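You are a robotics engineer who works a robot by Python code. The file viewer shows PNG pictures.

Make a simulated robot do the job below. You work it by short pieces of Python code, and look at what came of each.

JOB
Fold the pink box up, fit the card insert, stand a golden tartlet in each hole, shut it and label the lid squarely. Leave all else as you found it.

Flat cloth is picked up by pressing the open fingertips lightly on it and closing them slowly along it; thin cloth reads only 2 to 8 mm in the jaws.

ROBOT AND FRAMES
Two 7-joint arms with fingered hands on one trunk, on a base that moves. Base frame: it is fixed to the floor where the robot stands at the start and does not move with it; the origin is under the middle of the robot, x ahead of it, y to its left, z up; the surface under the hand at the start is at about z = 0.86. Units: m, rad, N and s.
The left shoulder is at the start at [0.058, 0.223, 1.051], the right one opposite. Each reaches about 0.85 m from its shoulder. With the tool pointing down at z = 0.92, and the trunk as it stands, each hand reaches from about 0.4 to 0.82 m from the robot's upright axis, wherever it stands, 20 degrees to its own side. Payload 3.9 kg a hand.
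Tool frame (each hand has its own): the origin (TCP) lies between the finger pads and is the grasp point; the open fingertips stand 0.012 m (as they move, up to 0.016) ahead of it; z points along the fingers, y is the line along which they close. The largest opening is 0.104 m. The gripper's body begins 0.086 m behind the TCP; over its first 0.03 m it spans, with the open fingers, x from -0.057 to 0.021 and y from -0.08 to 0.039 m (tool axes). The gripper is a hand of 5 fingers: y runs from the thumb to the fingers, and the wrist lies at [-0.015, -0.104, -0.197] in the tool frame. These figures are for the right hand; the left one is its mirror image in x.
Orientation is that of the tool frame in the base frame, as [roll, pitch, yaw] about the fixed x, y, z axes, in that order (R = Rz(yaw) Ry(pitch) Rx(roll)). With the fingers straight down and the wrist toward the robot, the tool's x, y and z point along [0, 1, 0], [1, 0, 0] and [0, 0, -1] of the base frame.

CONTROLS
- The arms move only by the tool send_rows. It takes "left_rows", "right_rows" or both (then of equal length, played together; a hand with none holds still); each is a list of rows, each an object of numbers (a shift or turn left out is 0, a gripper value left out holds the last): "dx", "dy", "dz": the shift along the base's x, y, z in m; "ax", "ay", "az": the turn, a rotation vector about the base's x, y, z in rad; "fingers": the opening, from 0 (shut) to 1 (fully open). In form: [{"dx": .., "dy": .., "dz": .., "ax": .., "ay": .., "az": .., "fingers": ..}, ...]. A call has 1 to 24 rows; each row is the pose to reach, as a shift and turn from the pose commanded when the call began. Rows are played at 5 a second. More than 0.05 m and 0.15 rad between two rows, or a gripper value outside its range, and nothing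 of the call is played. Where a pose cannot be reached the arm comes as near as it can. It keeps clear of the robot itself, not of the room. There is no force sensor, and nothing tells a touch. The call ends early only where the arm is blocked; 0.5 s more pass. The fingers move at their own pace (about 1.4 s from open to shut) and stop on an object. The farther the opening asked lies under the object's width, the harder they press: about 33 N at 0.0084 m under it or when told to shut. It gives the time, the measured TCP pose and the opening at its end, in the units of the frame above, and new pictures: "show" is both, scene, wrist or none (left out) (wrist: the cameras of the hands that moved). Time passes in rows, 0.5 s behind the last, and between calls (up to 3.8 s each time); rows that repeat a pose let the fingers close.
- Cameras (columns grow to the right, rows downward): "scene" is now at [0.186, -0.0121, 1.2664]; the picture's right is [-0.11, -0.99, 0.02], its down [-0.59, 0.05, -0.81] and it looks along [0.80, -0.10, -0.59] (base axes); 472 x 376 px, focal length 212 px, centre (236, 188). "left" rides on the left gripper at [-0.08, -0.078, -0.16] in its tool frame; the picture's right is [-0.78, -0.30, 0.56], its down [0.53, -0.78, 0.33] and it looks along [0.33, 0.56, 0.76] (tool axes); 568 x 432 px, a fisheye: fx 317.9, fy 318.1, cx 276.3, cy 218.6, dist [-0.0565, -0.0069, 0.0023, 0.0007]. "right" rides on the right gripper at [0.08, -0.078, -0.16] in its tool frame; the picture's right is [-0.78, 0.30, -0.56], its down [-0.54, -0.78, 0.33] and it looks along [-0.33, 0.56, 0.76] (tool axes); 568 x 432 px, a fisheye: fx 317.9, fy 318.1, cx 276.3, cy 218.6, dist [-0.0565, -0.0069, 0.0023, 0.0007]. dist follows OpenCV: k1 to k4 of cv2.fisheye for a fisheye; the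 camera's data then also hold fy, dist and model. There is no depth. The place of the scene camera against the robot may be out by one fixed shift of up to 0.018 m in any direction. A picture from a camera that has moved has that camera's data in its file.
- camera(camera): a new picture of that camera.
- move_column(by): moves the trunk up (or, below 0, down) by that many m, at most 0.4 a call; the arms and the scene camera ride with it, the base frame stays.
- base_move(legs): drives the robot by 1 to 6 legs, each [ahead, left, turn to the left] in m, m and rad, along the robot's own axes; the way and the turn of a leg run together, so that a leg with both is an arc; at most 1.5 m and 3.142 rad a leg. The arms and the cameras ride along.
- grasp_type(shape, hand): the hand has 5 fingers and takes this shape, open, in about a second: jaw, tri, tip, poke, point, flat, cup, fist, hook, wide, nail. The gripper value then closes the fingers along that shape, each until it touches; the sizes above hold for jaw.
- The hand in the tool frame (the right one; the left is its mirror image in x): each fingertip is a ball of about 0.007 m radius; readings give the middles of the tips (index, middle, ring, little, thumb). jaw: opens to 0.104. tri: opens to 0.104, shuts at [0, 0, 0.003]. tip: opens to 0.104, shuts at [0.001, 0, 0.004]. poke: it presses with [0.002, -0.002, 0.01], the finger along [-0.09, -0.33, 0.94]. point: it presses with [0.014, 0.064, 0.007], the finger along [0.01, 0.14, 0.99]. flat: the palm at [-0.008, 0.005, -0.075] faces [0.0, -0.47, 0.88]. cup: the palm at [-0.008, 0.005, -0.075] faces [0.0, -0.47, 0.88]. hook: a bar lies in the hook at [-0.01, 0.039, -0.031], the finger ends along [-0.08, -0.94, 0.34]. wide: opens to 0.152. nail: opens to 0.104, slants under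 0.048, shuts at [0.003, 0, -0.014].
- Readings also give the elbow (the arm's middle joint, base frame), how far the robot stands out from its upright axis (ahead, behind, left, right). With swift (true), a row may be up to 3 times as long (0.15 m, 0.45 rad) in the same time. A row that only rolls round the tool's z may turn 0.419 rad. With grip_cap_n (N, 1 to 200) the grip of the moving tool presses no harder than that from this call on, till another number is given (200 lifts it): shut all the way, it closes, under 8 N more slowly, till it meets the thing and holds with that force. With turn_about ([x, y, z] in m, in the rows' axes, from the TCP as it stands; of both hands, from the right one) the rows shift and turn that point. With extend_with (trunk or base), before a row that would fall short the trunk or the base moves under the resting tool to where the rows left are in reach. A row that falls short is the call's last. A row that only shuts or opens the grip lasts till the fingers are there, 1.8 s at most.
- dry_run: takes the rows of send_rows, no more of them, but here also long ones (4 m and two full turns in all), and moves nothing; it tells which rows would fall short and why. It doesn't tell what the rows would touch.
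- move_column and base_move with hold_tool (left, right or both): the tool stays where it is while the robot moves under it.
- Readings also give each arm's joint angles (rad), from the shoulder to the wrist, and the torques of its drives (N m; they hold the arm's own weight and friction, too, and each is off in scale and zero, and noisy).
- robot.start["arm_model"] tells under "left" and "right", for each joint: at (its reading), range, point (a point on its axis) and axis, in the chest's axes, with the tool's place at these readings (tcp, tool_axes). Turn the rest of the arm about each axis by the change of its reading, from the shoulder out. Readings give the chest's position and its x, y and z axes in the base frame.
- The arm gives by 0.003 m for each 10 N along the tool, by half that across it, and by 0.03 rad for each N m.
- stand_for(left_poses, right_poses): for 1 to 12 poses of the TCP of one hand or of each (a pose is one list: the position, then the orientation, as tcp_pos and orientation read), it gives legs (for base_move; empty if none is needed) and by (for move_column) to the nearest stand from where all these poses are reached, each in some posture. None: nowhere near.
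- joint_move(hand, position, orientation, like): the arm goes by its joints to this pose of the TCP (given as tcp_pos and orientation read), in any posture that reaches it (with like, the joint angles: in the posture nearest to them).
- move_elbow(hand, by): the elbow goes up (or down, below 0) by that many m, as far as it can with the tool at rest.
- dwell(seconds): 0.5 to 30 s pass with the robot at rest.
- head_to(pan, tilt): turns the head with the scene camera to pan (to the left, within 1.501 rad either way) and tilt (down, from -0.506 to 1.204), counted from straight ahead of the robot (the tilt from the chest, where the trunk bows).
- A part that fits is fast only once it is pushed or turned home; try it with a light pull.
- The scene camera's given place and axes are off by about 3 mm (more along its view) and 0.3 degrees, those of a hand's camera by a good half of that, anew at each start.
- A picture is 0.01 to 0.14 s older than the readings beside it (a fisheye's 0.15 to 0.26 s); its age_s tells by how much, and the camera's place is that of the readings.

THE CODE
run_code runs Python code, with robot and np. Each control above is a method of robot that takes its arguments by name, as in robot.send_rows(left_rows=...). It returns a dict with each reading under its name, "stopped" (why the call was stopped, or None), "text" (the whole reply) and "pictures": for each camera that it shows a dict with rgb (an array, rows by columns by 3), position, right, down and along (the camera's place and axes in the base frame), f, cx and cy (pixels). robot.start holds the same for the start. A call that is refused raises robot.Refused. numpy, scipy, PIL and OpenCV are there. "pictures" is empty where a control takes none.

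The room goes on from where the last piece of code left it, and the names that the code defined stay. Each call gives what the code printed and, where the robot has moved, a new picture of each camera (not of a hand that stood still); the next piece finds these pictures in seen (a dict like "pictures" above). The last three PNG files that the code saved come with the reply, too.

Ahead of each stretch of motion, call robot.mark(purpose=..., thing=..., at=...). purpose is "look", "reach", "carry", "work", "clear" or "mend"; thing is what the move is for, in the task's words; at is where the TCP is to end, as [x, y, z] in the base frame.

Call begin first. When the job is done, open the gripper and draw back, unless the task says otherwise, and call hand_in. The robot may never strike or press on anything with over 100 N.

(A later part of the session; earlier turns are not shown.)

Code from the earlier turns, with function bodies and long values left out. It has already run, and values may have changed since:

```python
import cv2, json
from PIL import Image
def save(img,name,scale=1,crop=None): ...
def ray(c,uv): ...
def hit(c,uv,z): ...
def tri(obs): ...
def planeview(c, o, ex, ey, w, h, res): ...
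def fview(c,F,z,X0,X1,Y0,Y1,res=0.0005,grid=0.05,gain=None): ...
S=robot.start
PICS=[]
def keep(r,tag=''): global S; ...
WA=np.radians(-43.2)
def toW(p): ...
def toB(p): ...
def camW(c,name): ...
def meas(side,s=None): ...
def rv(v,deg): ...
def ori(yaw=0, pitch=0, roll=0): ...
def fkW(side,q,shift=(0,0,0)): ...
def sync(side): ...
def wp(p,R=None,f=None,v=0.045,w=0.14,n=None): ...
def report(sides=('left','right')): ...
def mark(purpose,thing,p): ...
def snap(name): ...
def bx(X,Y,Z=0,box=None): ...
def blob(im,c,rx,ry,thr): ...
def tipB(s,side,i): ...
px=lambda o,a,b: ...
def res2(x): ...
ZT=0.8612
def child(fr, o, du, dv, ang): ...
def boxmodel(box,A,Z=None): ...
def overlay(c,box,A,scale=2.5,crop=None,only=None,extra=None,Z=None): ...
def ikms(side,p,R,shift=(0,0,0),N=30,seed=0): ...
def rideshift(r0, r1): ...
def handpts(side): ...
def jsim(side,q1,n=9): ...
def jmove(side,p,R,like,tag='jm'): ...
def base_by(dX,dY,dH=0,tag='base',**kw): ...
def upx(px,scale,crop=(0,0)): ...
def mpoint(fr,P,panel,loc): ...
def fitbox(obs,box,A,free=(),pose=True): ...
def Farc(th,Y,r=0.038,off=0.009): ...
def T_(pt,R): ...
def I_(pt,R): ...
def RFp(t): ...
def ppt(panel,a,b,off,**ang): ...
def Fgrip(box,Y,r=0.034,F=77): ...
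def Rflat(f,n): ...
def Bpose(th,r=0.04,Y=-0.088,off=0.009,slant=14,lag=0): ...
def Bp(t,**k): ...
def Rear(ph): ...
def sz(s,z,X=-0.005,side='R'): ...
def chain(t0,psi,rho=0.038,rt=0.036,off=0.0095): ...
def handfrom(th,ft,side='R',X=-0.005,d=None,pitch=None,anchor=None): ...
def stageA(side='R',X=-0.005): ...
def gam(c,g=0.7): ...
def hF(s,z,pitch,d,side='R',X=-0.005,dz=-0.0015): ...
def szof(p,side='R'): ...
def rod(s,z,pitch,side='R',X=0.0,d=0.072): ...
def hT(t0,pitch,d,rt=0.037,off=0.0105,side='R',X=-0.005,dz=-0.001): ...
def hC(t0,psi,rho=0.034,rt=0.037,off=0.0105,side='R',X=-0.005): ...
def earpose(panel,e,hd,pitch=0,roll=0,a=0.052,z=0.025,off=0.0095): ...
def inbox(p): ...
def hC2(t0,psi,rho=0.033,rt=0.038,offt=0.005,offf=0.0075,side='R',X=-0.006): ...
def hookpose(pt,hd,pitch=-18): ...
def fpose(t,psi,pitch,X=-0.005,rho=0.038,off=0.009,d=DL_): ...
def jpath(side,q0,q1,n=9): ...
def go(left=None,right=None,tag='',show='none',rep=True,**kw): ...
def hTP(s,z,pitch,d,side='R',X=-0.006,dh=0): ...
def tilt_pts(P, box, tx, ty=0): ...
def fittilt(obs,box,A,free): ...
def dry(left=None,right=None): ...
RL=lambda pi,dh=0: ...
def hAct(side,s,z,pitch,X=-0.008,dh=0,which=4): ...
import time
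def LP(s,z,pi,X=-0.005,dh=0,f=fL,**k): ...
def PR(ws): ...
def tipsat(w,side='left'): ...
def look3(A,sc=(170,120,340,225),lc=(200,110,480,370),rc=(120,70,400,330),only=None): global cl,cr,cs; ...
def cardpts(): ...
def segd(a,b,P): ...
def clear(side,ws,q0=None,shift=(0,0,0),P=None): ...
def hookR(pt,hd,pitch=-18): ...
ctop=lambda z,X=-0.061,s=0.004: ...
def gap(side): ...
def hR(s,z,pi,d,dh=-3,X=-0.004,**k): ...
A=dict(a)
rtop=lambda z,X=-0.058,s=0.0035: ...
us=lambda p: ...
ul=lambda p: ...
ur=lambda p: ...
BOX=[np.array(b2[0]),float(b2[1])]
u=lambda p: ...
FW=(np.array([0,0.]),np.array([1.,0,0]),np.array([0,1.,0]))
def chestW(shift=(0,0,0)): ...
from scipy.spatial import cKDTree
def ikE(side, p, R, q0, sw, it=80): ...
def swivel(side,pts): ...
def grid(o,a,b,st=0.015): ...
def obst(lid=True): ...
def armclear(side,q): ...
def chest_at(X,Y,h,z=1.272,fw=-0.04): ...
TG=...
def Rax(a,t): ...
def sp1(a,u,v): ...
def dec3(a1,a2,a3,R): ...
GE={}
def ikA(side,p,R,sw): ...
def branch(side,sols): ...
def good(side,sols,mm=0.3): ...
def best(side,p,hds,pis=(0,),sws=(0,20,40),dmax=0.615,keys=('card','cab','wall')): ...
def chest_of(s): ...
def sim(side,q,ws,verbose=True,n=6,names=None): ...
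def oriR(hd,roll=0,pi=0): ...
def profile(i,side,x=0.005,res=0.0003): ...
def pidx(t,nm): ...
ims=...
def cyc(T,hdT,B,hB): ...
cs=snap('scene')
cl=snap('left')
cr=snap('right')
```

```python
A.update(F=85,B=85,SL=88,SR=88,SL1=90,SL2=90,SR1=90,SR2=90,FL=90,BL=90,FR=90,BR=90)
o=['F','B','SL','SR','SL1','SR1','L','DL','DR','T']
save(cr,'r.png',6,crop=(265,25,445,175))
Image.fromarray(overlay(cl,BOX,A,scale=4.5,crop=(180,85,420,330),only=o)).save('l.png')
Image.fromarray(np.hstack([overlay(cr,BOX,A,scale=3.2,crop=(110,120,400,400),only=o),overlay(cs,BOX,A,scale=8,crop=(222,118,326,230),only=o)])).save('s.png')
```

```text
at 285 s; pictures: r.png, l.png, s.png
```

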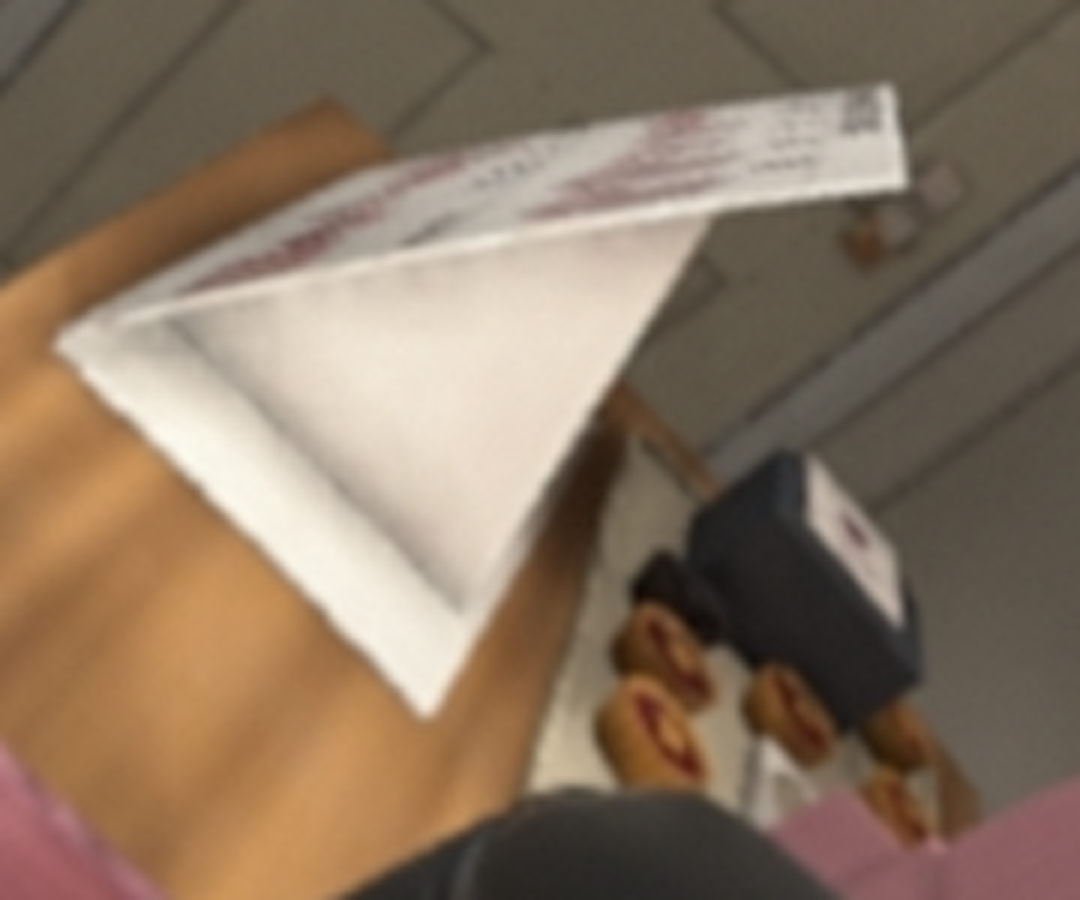

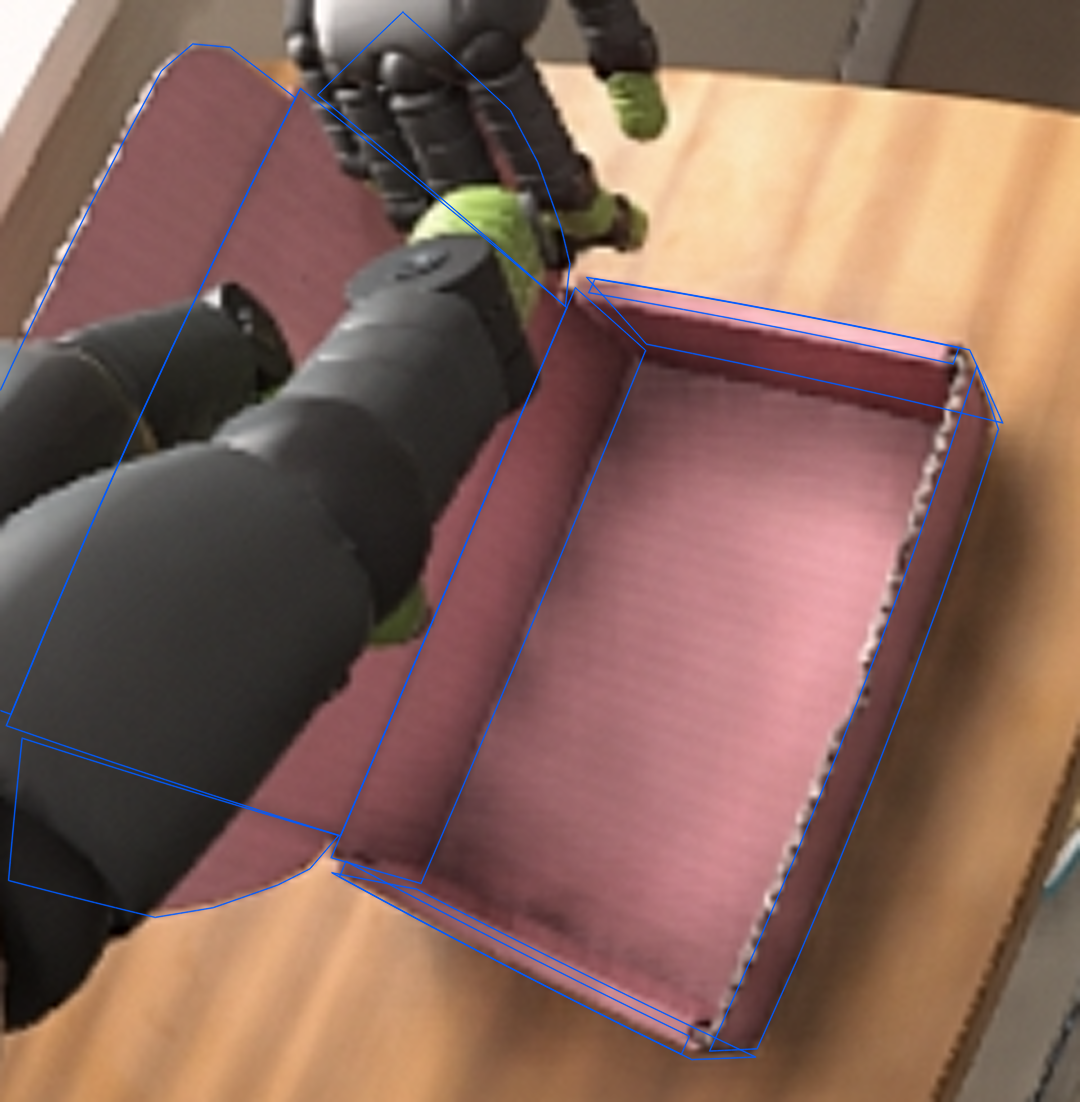

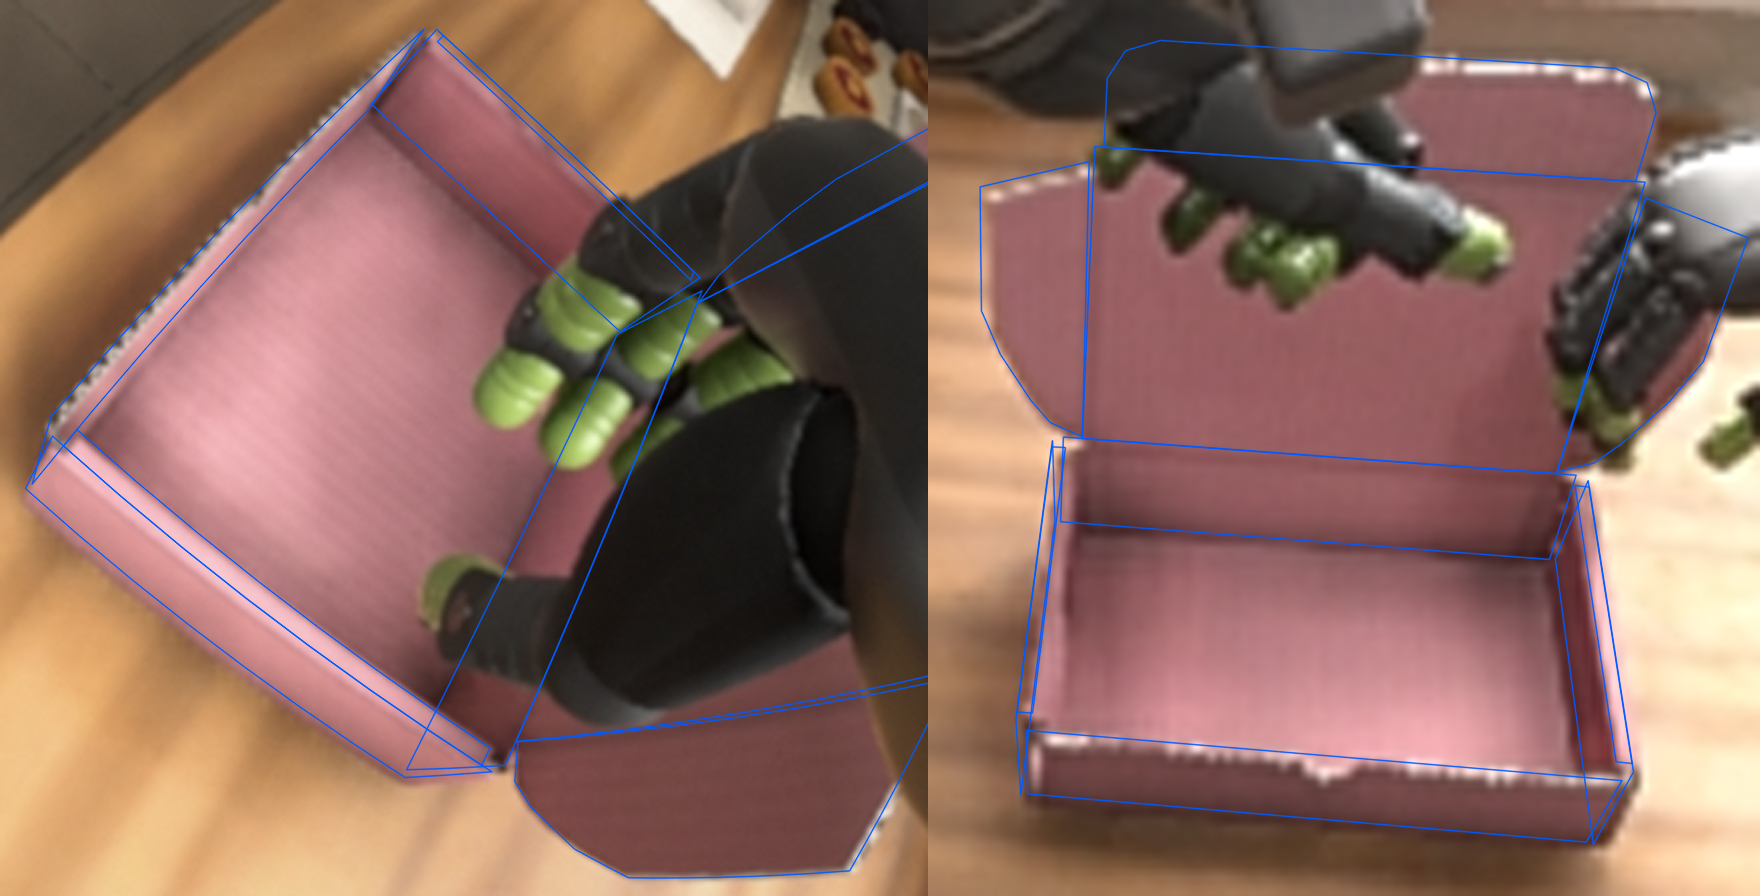

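```python
u=lambda p:upx(p,6,(265,25))
for n,p in (('T2',(655,735)),('T3',(662,657)),('burnt',(678,595)),('T4',(792,712)),('T5',(897,803)),('T6',(897,738))):
    print(n,hit(cr,u(p),ZT+0.016).round(3))
for n,p in (('disp near-front-bottom',(690,560)),('disp near-back-bottom',(850,735))): print(n,hit(cr,u(p),ZT+0.003).round(3))
us=lambda p:upx(p,2.5)
print('card top right',tri([(cr,u((907,188))),(camW(PICS[pidx(235.7,'scene')][2],'scene'),np.array([114.5,53.]))]))
print('card foot',hit(cr,u((58,345)),ZT),hit(cr,u((428,718)),ZT))
o=np.array(cr['position'])
for n,p,Y in (('gusset top',(715,215),0.665),('gusset back',(465,612),0.665),('top far',(890,85),1.07)):
    d=ray(cr,u(p)); print(n,(o+d*(Y-o[1])/d[1]).round(3))
BOX=[np.array([0.1478,0.2553]),-0.4]
```

```text
T2 [0.317 0.752 0.877]
T3 [0.312 0.824 0.877]
burnt [0.315 0.903 0.877]
T4 [0.403 0.917 0.877]
T5 [0.494 0.957 0.877]
T6 [0.497 1.04  0.877]
disp near-front-bottom [0.329 0.999 0.864]
disp near-back-bottom [0.468 1.011 0.864]
card top right (array([0.1849, 0.6378, 1.1247]), [0.6611950203255713, 0.7763703007353373])
card foot [0.0349 0.6528 0.8612] [0.2248 0.639  0.8612]
gusset top [0.157 0.665 1.065]
gusset back [0.208 0.665 0.891]
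top far [0.208 1.07  1.128]
at 285 s; pictures: none, as the robot has not moved
```

```python
def obst(lid=True):
    O={'card':np.vstack([grid([0.045,0.645,0.861],[0.14,-0.008,0.264],[0.018,0.43,0],0.01),grid([0.215,0.665,0.861],[-0.058,0,0.204],[0.018,0.38,0],0.02)]),
       'cab':np.vstack([grid([0.36,0.43,1.343],[0.25,0,0],[0,0.8,0],0.03),grid([0.36,0.43,1.343],[0,0,0.3],[0,0.8,0],0.03)]),
       'wall':grid([0.605,0.0,0.86],[0,0,0.5],[0,1.2,0],0.03)}
    if lid:
        P,fr=boxmodel(BOX,{**A,'B':85,'L':0}); f=fr['L']
        O['lid']=np.vstack([grid(f[0]-0.152*f[2],0.15*f[1],0.304*f[2]),grid(f[0]-0.105*f[2]+0.15*f[1],0.05*f[1],0.21*f[2])])
    return {k:cKDTree(v) for k,v in O.items()}
OB=obst()
def chest_at(X,Y,h,z=1.2714,fw=-0.027):
    R=rv([0,0,1],h); return np.array([X,Y,z])+R@[fw,0,0],R
TG={'T1':(0.325,0.665,0.885),'T2':(0.31,0.74,0.885),'T3':(0.307,0.81,0.885),'T4':(0.395,0.90,0.885),'T5':(0.485,0.935,0.885),'T6':(0.49,1.02,0.885),'ins':(0.438,0.742,0.895),'lab':(0.40,1.03,0.93)}
def best(side,p,hds,rolls=(0,),pis=(0,),sws=(0,20,40),dmax=0.605,mm=0.3,lift=0.06):
    sh=chestW()[0]+chestW()[1]@GE[side]['P'][1]; b=None
    for hd in hds:
      for ro in rolls:
        for pi in pis:
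            R=ori(hd,pi,ro)
            if np.linalg.norm(p+R@GE[side]['wt']-sh)>dmax: continue
            for sw in sws:
                c=9
                for dz in (0,lift):
                    s=[x for x in ikA(side,p+[0,0,dz],R,sw) if x[1][5]<-0.15 and x[1][0]>0.3 and x[0]>mm and x[1][1]<1.5]
                    if not s: c=-9; break
                    cc=armclear(side,s[0][1])[0]; c=min(c,cc['card'],cc['cab'],cc['wall'])
                if c>-1 and (b is None or c>b[0]): b=(c,hd,ro,sw)
    return b
for side,st in(('right',[(0.66,20),(0.72,12),(0.72,25),(0.68,35),(0.74,35),(0.8,50),(0.9,50),(1.0,50),(1.0,60),(1.1,55)]),):
    for Y,h in st:
        CH=chest_at(-0.315,Y,h); out=[]
        for k,p in TG.items():
            b=best(side,np.array(p),(0,) if k=='ins' else range(-75,106,15),(0,12,-12),sws=(10,35))
            out.append(k+':'+('--' if b is None else '%d/%d/%d/%d'%(b[0]*1000,*b[1:])))
        print(side,Y,h,' '.join(out))
CH=None
```

```text
right 0.66 20 T1:67/105/-12/10 T2:16/60/12/10 T3:-18/45/12/10 T4:-- T5:-- T6:-- ins:-- lab:--
right 0.72 12 T1:33/90/-12/10 T2:6/45/12/10 T3:-30/60/0/35 T4:-- T5:-- T6:-- ins:-- lab:--
right 0.72 25 T1:67/105/-12/10 T2:32/75/12/10 T3:-5/60/12/10 T4:-- T5:-- T6:-- ins:10/0/12/35 lab:--
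right 0.68 35 T1:79/90/12/10 T2:51/90/12/10 T3:20/75/12/10 T4:-- T5:-- T6:-- ins:26/0/12/10 lab:--
right 0.74 35 T1:79/90/12/10 T2:50/90/12/10 T3:16/75/12/10 T4:2/45/0/35 T5:-- T6:-- ins:22/0/12/10 lab:--
right 0.8 50 T1:70/105/12/10 T2:41/105/12/10 T3:18/90/12/10 T4:10/-60/0/35 T5:23/0/12/35 T6:-- ins:22/0/12/10 lab:22/30/0/10
right 0.9 50 T1:-- T2:-- T3:-10/105/12/10 T4:-1/-45/0/10 T5:26/-30/0/35 T6:23/0/12/35 ins:-- lab:30/-60/0/35
right 1.0 50 T1:-- T2:-- T3:-- T4:-3/-45/-12/10 T5:21/-75/12/35 T6:19/-15/-12/35 ins:-- lab:26/60/0/10
right 1.0 60 T1:-- T2:-- T3:-- T4:-- T5:1/-45/0/10 T6:25/-75/12/35 ins:-- lab:30/-30/-12/10
right 1.1 55 T1:-- T2:-- T3:-- T4:-- T5:-5/-45/0/10 T6:-4/-45/0/10 ins:-- lab:27/-45/-12/10
at 285 s; pictures: none, as the robot has not moved
```

```python
def chest_at(X,Y,h,z=1.2714):
    zs=[1.056,1.125,1.207,1.2714]; fw=np.interp(z,zs,[0.020,-0.005,-0.020,-0.027]); bow=np.interp(z,zs,[9.7,4.7,1.2,0.1])
    R=rv([0,0,1],h); return np.array([X,Y,z])+R@[fw,0,0],R@rv([0,1,0],bow)
def best(side,p,hds,rolls=(0,),pis=(0,),sws=(0,20,40),dmax=0.605,mm=0.25,lift=0.06,q2=1.6):
    sh=chestW()[0]+chestW()[1]@GE[side]['P'][1]; b=None
    for hd in hds:
      for ro in rolls:
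        for pi in pis:
            R=ori(hd,pi,ro)
            if np.linalg.norm(p+R@GE[side]['wt']-sh)>dmax: continue
            for sw in sws:
                c=9
                for dz in (0,lift):
                    s=[x for x in ikA(side,p+[0,0,dz],R,sw) if x[1][5]<0.0 and x[1][0]>0.3 and x[0]>mm and x[1][1]<q2]
                    if not s: c=-9; break
                    c=min(c,*armclear(side,s[0][1])[0].values())
                if c>-1 and (b is None or c>b[0]): b=(c,hd,ro,sw)
    return b
t0=time.time()
for z in (1.06,1.13,1.2):
    for Y,h in [(0.55,15),(0.62,15),(0.55,28),(0.63,28),(0.62,40)]:
        CH=chest_at(-0.315,Y,h,z); out=[]
        for k in('T1','T2','T3','T4','ins'):
            b=best('right',np.array(TG[k]),(0,) if k=='ins' else range(30,106,15),(0,12,24),sws=(-15,10))
            out.append(k+':'+('--' if b is None else '%d/%d/%d/%d'%(b[0]*1000,*b[1:])))
        print(z,Y,h,' '.join(out))
for Y,h in [(0.78,55),(0.86,55),(0.94,55),(0.78,68),(0.86,68),(0.94,68)]:
    CH=chest_at(-0.315,Y,h); out=[]
    for k in('T3','T4','T5','T6','lab'):
        b=best('right',np.array(TG[k]),range(-75,106,30),(0,15,-15),sws=(20,45,60,75))
        out.append(k+':'+('--' if b is None else '%d/%d/%d/%d'%(b[0]*1000,*b[1:])))
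    print(Y,h,' '.join(out))
CH=None; print(time.time()-t0)
```

```text
1.06 0.55 15 T1:15/30/12/10 T2:27/60/24/10 T3:23/45/24/-15 T4:-- ins:--
1.06 0.62 15 T1:20/30/12/-15 T2:38/105/0/-15 T3:34/60/24/-15 T4:-- ins:48/0/24/10
1.06 0.55 28 T1:4/30/12/10 T2:8/105/0/10 T3:26/75/12/-15 T4:-- ins:27/0/12/10
1.06 0.63 28 T1:16/30/12/10 T2:26/105/12/10 T3:37/90/12/-15 T4:5/30/24/-15 ins:25/0/12/10
1.06 0.62 40 T1:2/30/0/-15 T2:10/30/24/10 T3:30/105/12/10 T4:41/30/24/-15 ins:15/0/0/10
1.13 0.55 15 T1:21/75/0/10 T2:35/45/24/-15 T3:-6/30/24/-15 T4:-- ins:--
1.13 0.62 15 T1:28/90/0/10 T2:51/60/24/-15 T3:16/45/24/-15 T4:-- ins:--
1.13 0.55 28 T1:16/30/12/10 T2:38/105/0/10 T3:30/45/24/-15 T4:-- ins:39/0/24/10
1.13 0.63 28 T1:20/30/12/-15 T2:41/90/12/10 T3:45/60/24/10 T4:-- ins:39/0/24/10
1.13 0.62 40 T1:19/30/12/10 T2:26/105/12/10 T3:48/90/24/-15 T4:15/30/24/-15 ins:34/0/0/10
1.2 0.55 15 T1:25/45/12/-15 T2:23/30/24/-15 T3:-- T4:-- ins:--
1.2 0.62 15 T1:33/60/12/10 T2:35/45/24/-15 T3:-8/30/24/10 T4:-- ins:--
1.2 0.55 28 T1:25/90/0/10 T2:45/60/24/10 T3:25/45/24/10 T4:-- ins:--
1.2 0.63 28 T1:39/105/0/10 T2:47/60/24/10 T3:36/60/24/10 T4:-- ins:53/0/24/-15
1.2 0.62 40 T1:35/105/12/10 T2:62/105/12/10 T3:50/75/24/-15 T4:-- ins:45/0/12/10
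0.78 55 T3:31/75/15/20 T4:26/45/0/20 T5:12/45/-15/20 T6:-- lab:45/45/0/20
0.86 55 T3:12/105/15/20 T4:20/75/0/20 T5:20/15/0/20 T6:8/45/-15/20 lab:49/45/0/20
0.94 55 T3:-- T4:22/-75/0/20 T5:20/-15/0/20 T6:17/15/0/20 lab:49/75/0/20
0.78 68 T3:4/-45/-15/20 T4:28/-45/0/20 T5:31/15/0/20 T6:16/45/-15/20 lab:59/45/0/20
0.86 68 T3:-- T4:32/-75/0/20 T5:32/-15/0/20 T6:29/15/0/20 lab:47/105/0/20
0.94 68 T3:-- T4:-- T5:29/-45/0/20 T6:30/-15/0/20 lab:54/-75/0/20
14.482466459274292
at 285 s; pictures: none, as the robot has not moved
```

```python
def robW(): return toW([*S['robot x, y, heading'][:2],0])[:2],float(np.degrees(S['robot x, y, heading'][2]-WA))
def rf(a,l,z):
    p,h=robW(); return np.r_[p,0]+rv([0,0,1],h)@[a,l,0]+[0,0,z]
def arc(p0,h0,p1,h1,n=12):
    dh=np.radians(h1-h0); d=np.array(p1)-p0; out=[]
    for t in np.linspace(0,1,n+1):
        if abs(dh)<1e-4: q=d*t
        else:
            z=complex(*d)*(np.exp(1j*dh*t)-1)/(np.exp(1j*dh)-1); q=np.array([z.real,z.imag])
        out.append((p0+q,h0+(h1-h0)*t))
    return out
def handclear(side,q,held=None):
    p,R,pts,_=fkW(side,q); sx=-1 if side=='left' else 1
    H=np.array([[x*sx,y,z] for x in(-0.05,0.018) for y in(-0.06,0,0.065) for z in(0.003,-0.05)])
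    if held is not None: H=np.vstack([H,held])
    H=p+H@R.T
    return {k:round(float(T.query(H)[0].min()-0.008),3) for k,T in OB.items()}
def simbase(qs,st0,st1,held=None):
    global CH
    res={}
    for p,h in arc(np.array(st0[:2]),st0[2],np.array(st1[:2]),st1[2]):
        CH=chest_at(p[0],p[1],h)
        for side,q in qs.items():
            for nm,c in(('arm',armclear(side,q)[0]),('hand',handclear(side,q,held if side=='right' else None))):
                for k,v in c.items(): res[side[0]+nm+k]=min(res.get(side[0]+nm+k,9),v)
        res['Xmax']=max(res.get('Xmax',-9),round(p[0],3))
    CH=None; return {k:v for k,v in res.items() if v<0.15}
SN=(-0.32,0.66,36)
Lp=[wp(rf(0.36,0.36,1.05),ori(-20,15),1.0)]
Rp=[wp([0.125,0.10,1.13],ori(80,4),0.3),wp(rf(0.45,-0.39,1.18),ori(15,0),0.3)]
qL=sim('left',S['left_joint angles'],Lp)[0]; qR=sim('right',S['right_joint angles'],Rp)[0]
p,h=robW(); print(simbase({'left':qL,'right':qR},(*p,h),SN))
CH=chest_at(*SN); print(fkW('right',qR)[0])
I=np.array(TG['ins'])
for ro in (8,15,22):
    print(ro); sim('right',qR,[wp([0.37,0.66,1.04],ori(15,0,ro*0.7)),wp(I+[0,0,0.06],ori(0,0,ro)),wp(I,ori(0,0,ro))])
CH=None
print(dry(left=Lp,right=Rp))
```

```text
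   0 e0.000 m0.11 sw19 d0.30 {'card': 0.2, 'cab': 0.339, 'wall': 0.574, 'lid': 0.26} [ 0.8  1.8 -1.1  2.3  1.1 -0.3  0.5] el [-0.43  0.87  1.33]
   0 e0.000 m0.31 sw-43 d0.52 {'card': 0.497, 'cab': 0.39, 'wall': 0.381, 'lid': 0.061} [ 1.1  0.7 -0.6  1.3  1.6 -1.7 -0.9] el [-0.14 -0.09  1.18]
   1 e0.000 m0.39 sw-29 d0.41 {'card': 0.576, 'cab': 0.432, 'wall': 0.443, 'lid': 0.175} [ 0.9  1.2 -0.4  1.8  1.4 -1.5  0.2] el [-0.28 -0.21  1.22]
{'lhandcard': 0.09, 'rarmcab': 0.062, 'rarmlid': 0.125, 'rhandcard': 0.081, 'rhandcab': 0.105, 'rhandlid': 0.055, 'Xmax': np.float64(-0.318)}
[0.2719 0.6103 1.1806]
8
   0 e0.000 m0.55 sw-29 d0.47 {'card': 0.088, 'cab': 0.064, 'wall': 0.212, 'lid': 0.078} [ 0.8  1.  -0.6  1.6  0.8 -1.3  0.7] el [0.1  0.37 1.15]
   1 e0.000 m0.69 sw-38 d0.57 {'card': 0.011, 'cab': 0.087, 'wall': 0.152, 'lid': 0.078} [ 1.   0.6 -0.7  1.   0.5 -1.2  0.9] el [0.11 0.49 1.13]
   2 e0.000 m0.85 sw-37 d0.59 {'card': 0.007, 'cab': 0.151, 'wall': 0.152, 'lid': 0.101} [ 0.9  0.5 -0.7  0.9  0.5 -1.   0.9] el [0.1  0.5  1.11]
15
   0 e0.000 m0.57 sw-29 d0.47 {'card': 0.096, 'cab': 0.062, 'wall': 0.209, 'lid': 0.078} [ 0.8  1.  -0.6  1.6  0.9 -1.3  0.7] el [0.1  0.36 1.15]
   1 e0.000 m0.76 sw-38 d0.56 {'card': 0.021, 'cab': 0.089, 'wall': 0.152, 'lid': 0.076} [ 0.9  0.6 -0.7  1.1  0.6 -1.1  0.9] el [0.11 0.47 1.12]
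   2 e0.000 m0.90 sw-38 d0.58 {'card': 0.019, 'cab': 0.157, 'wall': 0.152, 'lid': 0.092} [ 0.9  0.6 -0.7  0.9  0.5 -0.9  0.9] el [0.1  0.48 1.1 ]
22
   0 e0.000 m0.58 sw-29 d0.48 {'card': 0.103, 'cab': 0.059, 'wall': 0.207, 'lid': 0.077} [ 0.8  1.  -0.5  1.6  0.9 -1.2  0.7] el [0.09 0.35 1.15]
   1 e0.000 m0.84 sw-39 d0.56 {'card': 0.034, 'cab': 0.092, 'wall': 0.153, 'lid': 0.074} [ 0.9  0.6 -0.6  1.1  0.6 -1.   0.9] el [0.1  0.46 1.11]
   2 e0.000 m0.93 sw-38 d0.58 {'card': 0.033, 'cab': 0.167, 'wall': 0.152, 'lid': 0.083} [ 0.8  0.6 -0.6  1.   0.6 -0.8  0.9] el [0.09 0.47 1.09]
left every row is in reach
right every row is in reach
True
at 285 s; pictures: scene
```

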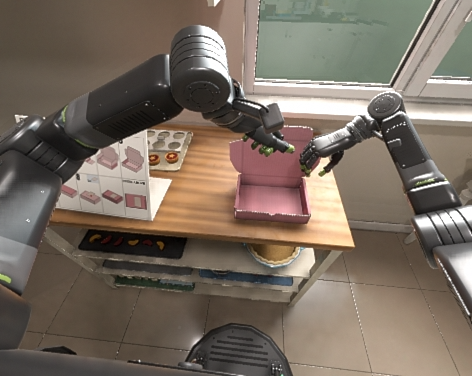

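```python
Lp=[wp(rf(0.385,0.20,1.08),ori(-35,0),1.0)]
qL=sim('left',S['left_joint angles'],Lp)[0]
tp,tR=rf(0.45,-0.39,1.18),ori(15,0,6)
sol=[x for x in ikA('right',tp,tR,12) if x[1][5]<0][0]; print(sol)
def jsim(side,q0,q1,held=None,n=10):
    for t in np.linspace(0,1,n+1):
        q=np.array(q0)*(1-t)+np.array(q1)*t; p,R,pts,_=fkW(side,q)
        print(p.round(3),'tilt %.0f'%np.degrees(np.arccos(-R[2,2])),armclear(side,q)[0],handclear(side,q,held))
jsim('right',S['right_joint angles'],sol[1],n=6)
p,h=robW(); print(simbase({'left':qL,'right':sol[1]},(*p,h),SN))
CH=chest_at(*SN)
for ro in (8,15):
    print(ro); sim('right',sol[1],[wp([0.37,0.66,1.04],ori(15,0,ro*0.7)),wp(I+[0,0,0.06],ori(0,0,ro)),wp(I,ori(0,0,ro))])
CH=None
```

```text
0 e0.000 m0.24 sw-12 d0.30 {'card': 0.185, 'cab': 0.33, 'wall': 0.565, 'lid': 0.25} [ 1.1  1.2 -1.   2.3  1.2 -1.2  0.5] el [-0.25  0.84  1.22]
(0.6585759740099815, array([-0.338 ,  1.9071,  0.4047,  1.7799,  1.9492, -0.9003,  0.0749]))
[0.142 0.144 1.024] tilt 7 {'card': 0.489, 'cab': 0.39, 'wall': 0.371, 'lid': 0.049} {'card': 0.417, 'cab': 0.377, 'wall': 0.394, 'lid': 0.03}
[0.117 0.033 0.989] tilt 13 {'card': 0.616, 'cab': 0.521, 'wall': 0.427, 'lid': 0.122} {'card': 0.533, 'cab': 0.491, 'wall': 0.41, 'lid': 0.049}
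[ 0.077 -0.074  0.989] tilt 14 {'card': 0.728, 'cab': 0.634, 'wall': 0.497, 'lid': 0.242} {'card': 0.646, 'cab': 0.589, 'wall': 0.441, 'lid': 0.167}
[ 0.041 -0.154  1.028] tilt 13 {'card': 0.728, 'cab': 0.705, 'wall': 0.568, 'lid': 0.338} {'card': 0.739, 'cab': 0.655, 'wall': 0.502, 'lid': 0.25}
[ 0.024 -0.187  1.092] tilt 9 {'card': 0.728, 'cab': 0.71, 'wall': 0.6, 'lid': 0.387} {'card': 0.783, 'cab': 0.671, 'wall': 0.538, 'lid': 0.293}
[ 0.033 -0.157  1.153] tilt 6 {'card': 0.728, 'cab': 0.662, 'wall': 0.583, 'lid': 0.38} {'card': 0.759, 'cab': 0.627, 'wall': 0.52, 'lid': 0.278}
[ 0.051 -0.067  1.18 ] tilt 6 {'card': 0.709, 'cab': 0.578, 'wall': 0.54, 'lid': 0.325} {'card': 0.668, 'cab': 0.534, 'wall': 0.48, 'lid': 0.213}
{'lhandcard': 0.066, 'rarmcab': 0.056, 'rarmlid': 0.128, 'rhandcard': 0.082, 'rhandcab': 0.11, 'rhandlid': 0.05, 'Xmax': np.float64(-0.318)}
8
   0 e0.000 m0.25 sw44 d0.47 {'card': 0.093, 'cab': 0.056, 'wall': 0.212, 'lid': 0.199} [-0.9  2.3  0.4  1.6  1.4 -0.5  1.3] el [0.11 0.41 1.4 ]
   1 e0.131 m0.00 sw52 d0.56 {'card': 0.081, 'cab': 0.046, 'wall': 0.128, 'lid': 0.201} [-1.2  2.6  0.5  1.1  1.5 -0.5  1.5] el [0.13 0.5  1.37]
   2 e0.207 m0.00 sw55 d0.56 {'card': 0.131, 'cab': 0.047, 'wall': 0.117, 'lid': 0.237} [-1.2  2.6  0.4  1.1  1.4 -0.4  1.7] el [0.13 0.5  1.37]
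15
   0 e0.000 m0.26 sw45 d0.47 {'card': 0.097, 'cab': 0.056, 'wall': 0.209, 'lid': 0.187} [-0.9  2.3  0.3  1.6  1.5 -0.4  1.2] el [0.11 0.4  1.4 ]
   1 e0.119 m0.00 sw55 d0.56 {'card': 0.081, 'cab': 0.059, 'wall': 0.133, 'lid': 0.19} [-1.2  2.6  0.4  1.1  1.5 -0.3  1.6] el [0.13 0.5  1.37]
   2 e0.200 m0.00 sw58 d0.56 {'card': 0.123, 'cab': 0.059, 'wall': 0.12, 'lid': 0.23} [-1.2  2.6  0.4  1.1  1.3 -0.2  1.9] el [0.13 0.5  1.37]
at 285 s; pictures: none, as the robot has not moved
```

```python
def nat(side,p,R,sw):
    s=[x for x in ikA(side,np.array(p),R,sw) if x[1][5]<0 and x[1][2]<0 and x[1][0]>0]; return s[0] if s else None
tp,tR=rf(0.46,-0.37,1.18),ori(12,0,6)
sol=nat('right',tp,tR,8); print(sol)
jsim('right',S['right_joint angles'],sol[1],n=6)
p,h=robW(); print(simbase({'left':qL,'right':sol[1]},(*p,h),SN))
CH=chest_at(*SN); print(fkW('right',sol[1])[0])
for ro in (8,15):
    print(ro); sim('right',sol[1],[wp([0.37,0.66,1.04],ori(15,0,ro*0.7)),wp(I+[0,0,0.06],ori(0,0,ro)),wp(I,ori(0,0,ro))])
CH=None
```

```text
(0.08897232659350207, array([ 2.5991,  1.2592, -2.4767,  1.8092,  1.8016, -0.9514,  0.2561]))
[0.142 0.144 1.024] tilt 7 {'card': 0.489, 'cab': 0.39, 'wall': 0.371, 'lid': 0.049} {'card': 0.417, 'cab': 0.377, 'wall': 0.394, 'lid': 0.03}
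[0.17  0.115 1.108] tilt 9 {'card': 0.504, 'cab': 0.354, 'wall': 0.384, 'lid': 0.094} {'card': 0.446, 'cab': 0.333, 'wall': 0.375, 'lid': 0.016}
[0.174 0.079 1.169] tilt 18 {'card': 0.537, 'cab': 0.361, 'wall': 0.394, 'lid': 0.156} {'card': 0.477, 'cab': 0.333, 'wall': 0.357, 'lid': 0.045}
[0.16  0.035 1.205] tilt 22 {'card': 0.583, 'cab': 0.4, 'wall': 0.415, 'lid': 0.208} {'card': 0.525, 'cab': 0.374, 'wall': 0.36, 'lid': 0.101}
[ 0.133 -0.01   1.216] tilt 19 {'card': 0.629, 'cab': 0.456, 'wall': 0.445, 'lid': 0.252} {'card': 0.582, 'cab': 0.42, 'wall': 0.382, 'lid': 0.147}
[ 0.098 -0.042  1.206] tilt 9 {'card': 0.658, 'cab': 0.515, 'wall': 0.485, 'lid': 0.289} {'card': 0.632, 'cab': 0.472, 'wall': 0.422, 'lid': 0.182}
[ 0.061 -0.047  1.18 ] tilt 6 {'card': 0.683, 'cab': 0.551, 'wall': 0.528, 'lid': 0.309} {'card': 0.65, 'cab': 0.514, 'wall': 0.469, 'lid': 0.196}
{'lhandcard': 0.066, 'rarmcard': 0.145, 'rarmcab': 0.061, 'rarmlid': 0.129, 'rhandcard': 0.064, 'rhandcab': 0.11, 'rhandlid': 0.05, 'Xmax': np.float64(-0.318)}
[0.2682 0.6324 1.1805]
8
   0 e0.000 m0.34 sw21 d0.47 {'card': 0.093, 'cab': 0.061, 'wall': 0.212, 'lid': 0.16} [ 2.   1.1 -2.2  1.6  1.2 -0.8  1.1] el [0.12 0.36 1.33]
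   1 e0.000 m0.34 sw31 d0.57 {'card': 0.056, 'cab': 0.087, 'wall': 0.152, 'lid': 0.159} [ 1.6  0.6 -2.2  1.   1.3 -0.7  1.4] el [0.15 0.5  1.27]
   2 e0.000 m0.39 sw33 d0.59 {'card': 0.024, 'cab': 0.133, 'wall': 0.152, 'lid': 0.155} [ 1.5  0.6 -2.2  0.9  1.2 -0.6  1.4] el [0.14 0.52 1.24]
15
   0 e0.000 m0.34 sw20 d0.47 {'card': 0.097, 'cab': 0.06, 'wall': 0.209, 'lid': 0.151} [ 1.9  1.1 -2.2  1.6  1.3 -0.7  1.1] el [0.11 0.35 1.32]
   1 e0.000 m0.34 sw30 d0.56 {'card': 0.06, 'cab': 0.089, 'wall': 0.152, 'lid': 0.15} [ 1.6  0.7 -2.2  1.1  1.3 -0.6  1.4] el [0.15 0.48 1.27]
   2 e0.000 m0.39 sw34 d0.58 {'card': 0.031, 'cab': 0.137, 'wall': 0.152, 'lid': 0.142} [ 1.5  0.6 -2.2  0.9  1.2 -0.5  1.5] el [0.15 0.5  1.24]
at 285 s; pictures: none, as the robot has not moved
```

```python
Rp=[wp([0.115,0.09,1.12],ori(78,4),0.3),wp(rf(0.46,-0.37,1.18),ori(12,0,6),0.3)]
qR=sim('right',S['right_joint angles'],Rp)[0]
if dry(left=Lp,right=Rp):
    CH=chest_at(*SN); pe=fkW('right',qR)[0]; CH=None
    mark('reach','card insert',pe)
    r=go(left=Lp,right=Rp,tag='travel')
    print(swivel('right',fkW('right',S['right_joint angles'])[2]))
    p,h=robW(); print(simbase({'left':np.array(S['left_joint angles']),'right':np.array(S['right_joint angles'])},(*p,h),SN))
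    r=base_by(SN[0]-p[0],SN[1]-p[1],SN[2]-h,tag='toSN'); report()
    cs=snap('scene'); cr=snap('right'); save(cs,'s.png',2.5); save(cr,'r.png',2)
```

```text
0 e0.000 m0.31 sw-43 d0.51 {'card': 0.499, 'cab': 0.393, 'wall': 0.383, 'lid': 0.063} [ 1.1  0.7 -0.6  1.4  1.6 -1.7 -0.8] el [-0.15 -0.1   1.17]
   1 e0.000 m0.40 sw-33 d0.42 {'card': 0.582, 'cab': 0.443, 'wall': 0.45, 'lid': 0.177} [ 0.9  1.2 -0.4  1.8  1.4 -1.5  0.3] el [-0.27 -0.2   1.2 ]
left every row is in reach
right every row is in reach
travel rows 12 t 287.6
left tcp [-0.0138  0.524   1.0823] meas-cmd mm [-4.5  0.3  2.3] rot deg [ 0.3 -0.4  0. ] w 0.0398 q [1.077, 1.18, -0.979, 2.292, 1.229, -1.203, 0.466] elbow [-0.26  0.84  1.22]
   tips [[0.0087, 0.498, 1.0986], [0.0224, 0.5109, 1.0931], [0.0276, 0.5293, 1.0974], [0.031, 0.5501, 1.1125], [-0.0035, 0.4564, 1.1241]]
right tcp [ 0.0628 -0.0476  1.1812] meas-cmd mm [ 1.7 -0.6  1.2] rot deg [-0.1 -0.2 -0. ] w 0.031 q [0.833, 0.988, -0.154, 1.812, 1.232, -1.712, 0.213] elbow [-0.24 -0.17  1.16]
   tips [[0.0836, -0.0367, 1.1775], [0.0876, -0.0535, 1.176], [0.0916, -0.0705, 1.1783], [0.0968, -0.085, 1.1889], [0.0398, -0.0531, 1.1786]]
-46.44431408520065
{'lhandcard': 0.071, 'rarmcard': 0.146, 'rarmcab': 0.061, 'rarmlid': 0.089, 'rhandcard': 0.065, 'rhandcab': 0.109, 'rhandlid': 0.051, 'Xmax': np.float64(-0.318)}
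robot [-0.318   0.6603] 36.03802756086471
left tcp [-0.1276  1.0496  1.0819] meas-cmd mm [0. 0. 0.] rot deg [0. 0. 0.] w 0.0398 q [1.077, 1.178, -0.979, 2.292, 1.227, -1.204, 0.466] elbow [-0.51  1.16  1.22]
   tips [[-0.094, 1.0421, 1.0981], [-0.0907, 1.0606, 1.0926], [-0.0974, 1.0785, 1.0969], [-0.107, 1.0973, 1.1119], [-0.0792, 1.0014, 1.1237]]
right tcp [0.2702 0.6346 1.1825] meas-cmd mm [0. 0. 0.] rot deg [0. 0. 0.] w 0.031 q [0.838, 0.986, -0.157, 1.808, 1.234, -1.717, 0.211] elbow [0.1  0.35 1.16]
   tips [[0.2805, 0.6557, 1.1787], [0.2937, 0.6446, 1.1772], [0.307, 0.6333, 1.1796], [0.3198, 0.6248, 1.1901], [0.255, 0.6164, 1.1799]]
at 290 s; pictures: scene, right, left, s.png, r.png
```

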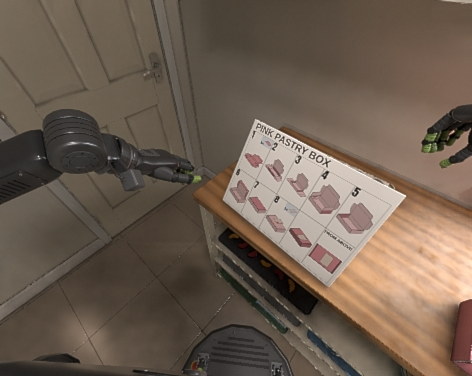

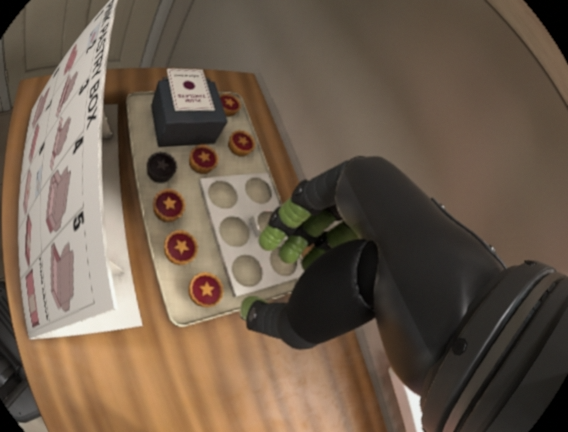

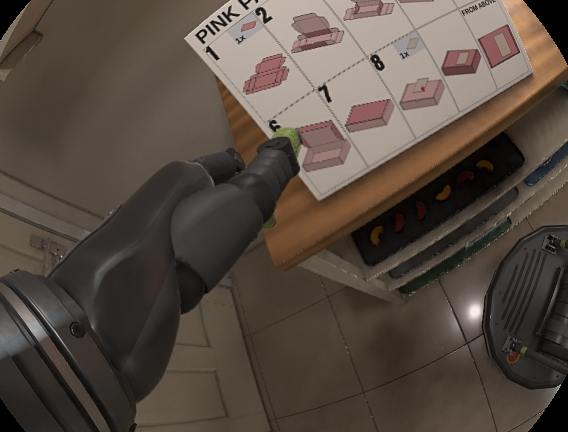

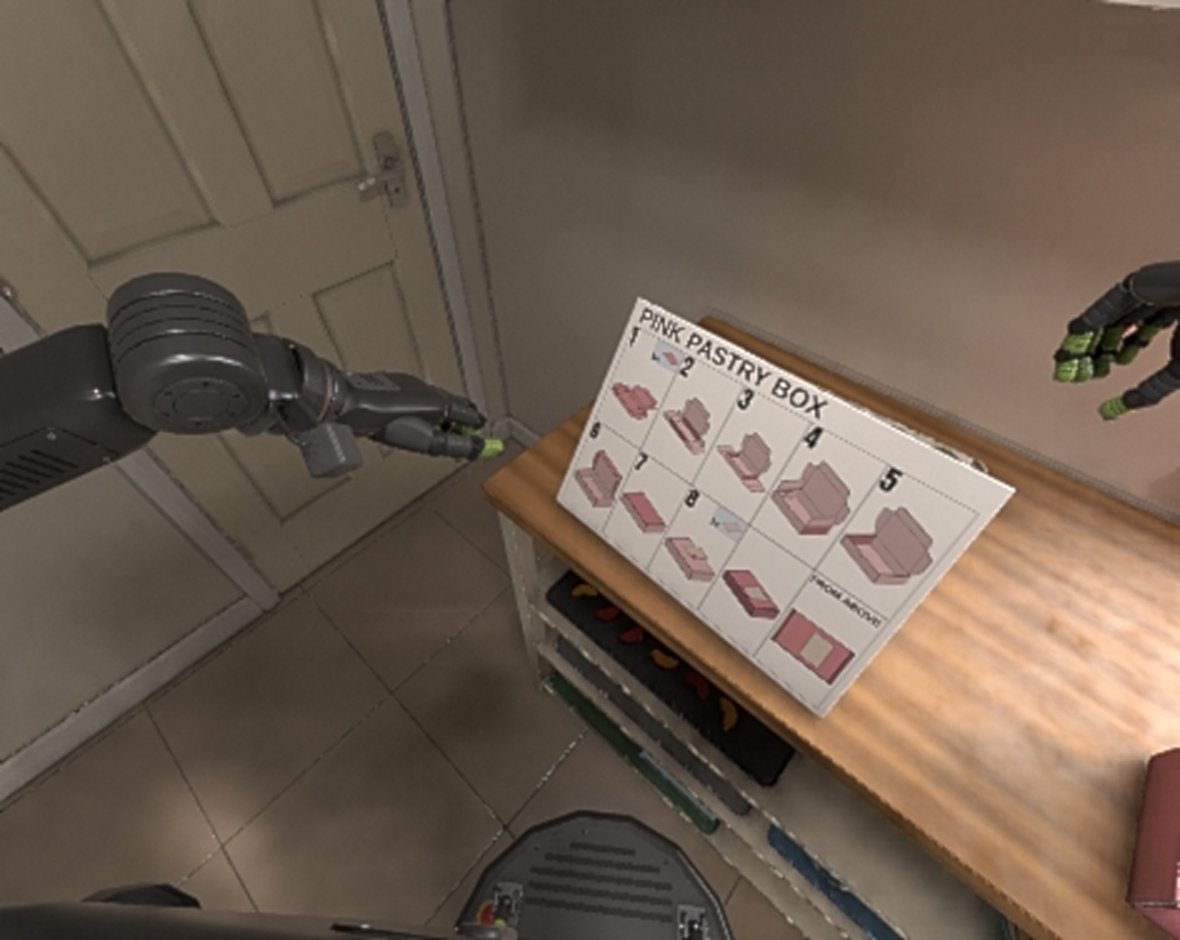

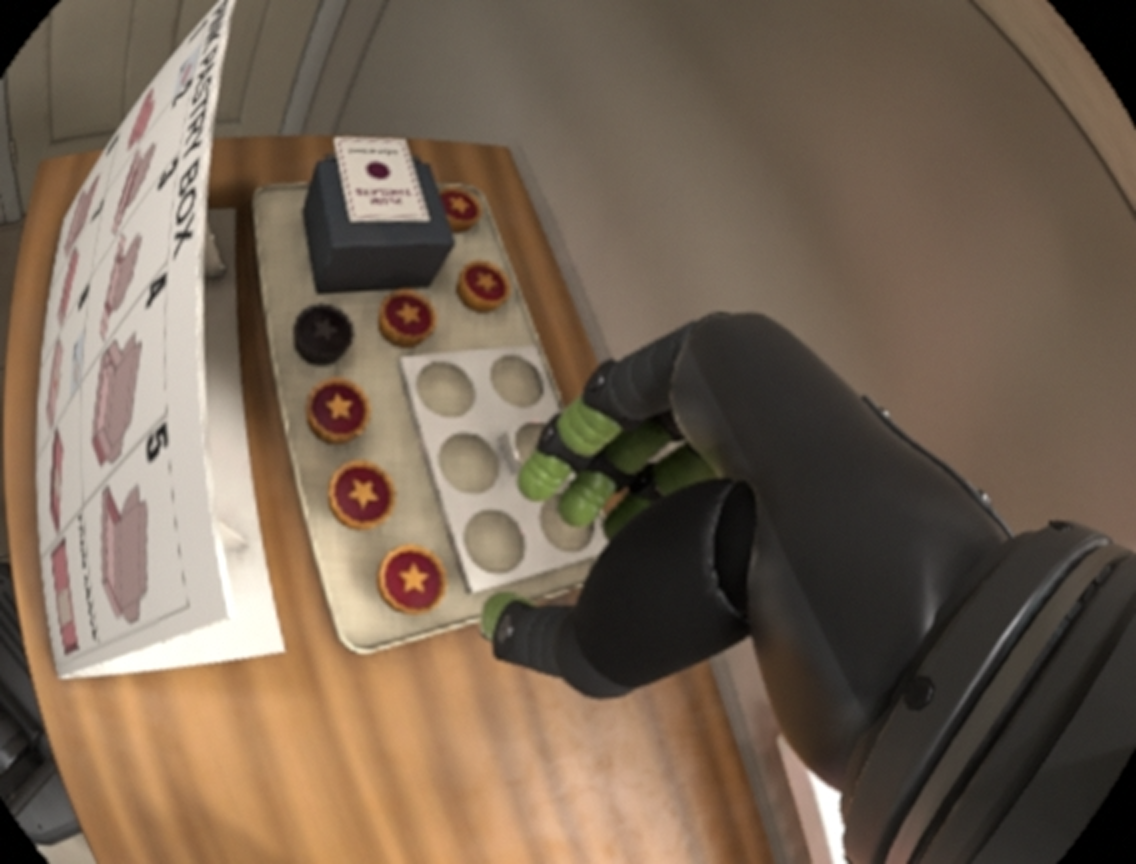

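```python
cl=snap('left'); C0=dict(cs=cs,cr=cr,cl=cl)
us=lambda p:upx(p,2.5); ur=lambda p:upx(p,2)
print('door wall',hit(cs,us((275,605)),0),hit(cs,us((0,810)),0),hit(cs,us((500,440)),0))
TR=tri([(cs,us((1014,490))),(cr,ur((229,617)))]); TL=tri([(cs,us((638,297))),(cl,np.array([184.,35]))]); BR_=tri([(cs,us((820,716))),(cr,ur((58,678)))]); BL_=tri([(cs,us((557,497))),(cl,np.array([319.,200]))])
print(TR,TL,BR_,BL_)
o=TL[0]; ex=TR[0]-TL[0]; wd=np.linalg.norm(ex); ex/=wd; ey=BL_[0]-TL[0]; ey-=ex*(ex@ey); hh=np.linalg.norm(ey); ey/=hh
CF=(o,ex,ey,wd,hh)
Image.fromarray(np.vstack([planeview(c_,o,ex,ey,wd,hh,0.0004) for c_ in(cs,cl)])).save('l.png')
Image.fromarray(fview(cr,FW,ZT+0.026,0.24,0.58,0.60,1.14,res=0.0004)).save('r.png')
```

```text
door wall [-0.3349  1.8977  0.    ] [-1.0173  1.8835  0.    ] [0.5775 1.9061 0.    ]
(array([0.1763, 0.6352, 1.1296]), [2.4414341219088227, 6.539841610702987]) (array([0.2049, 1.0544, 1.1264]), [0.9442923582377268, 2.0871115439045296]) (array([0.0281, 0.6446, 0.8693]), [1.9131775067419898, 2.904094911732248]) (array([0.0694, 1.0736, 0.8434]), [0.15774855119496575, 0.3821400300541431])
at 290 s; pictures: l.png, r.png
```

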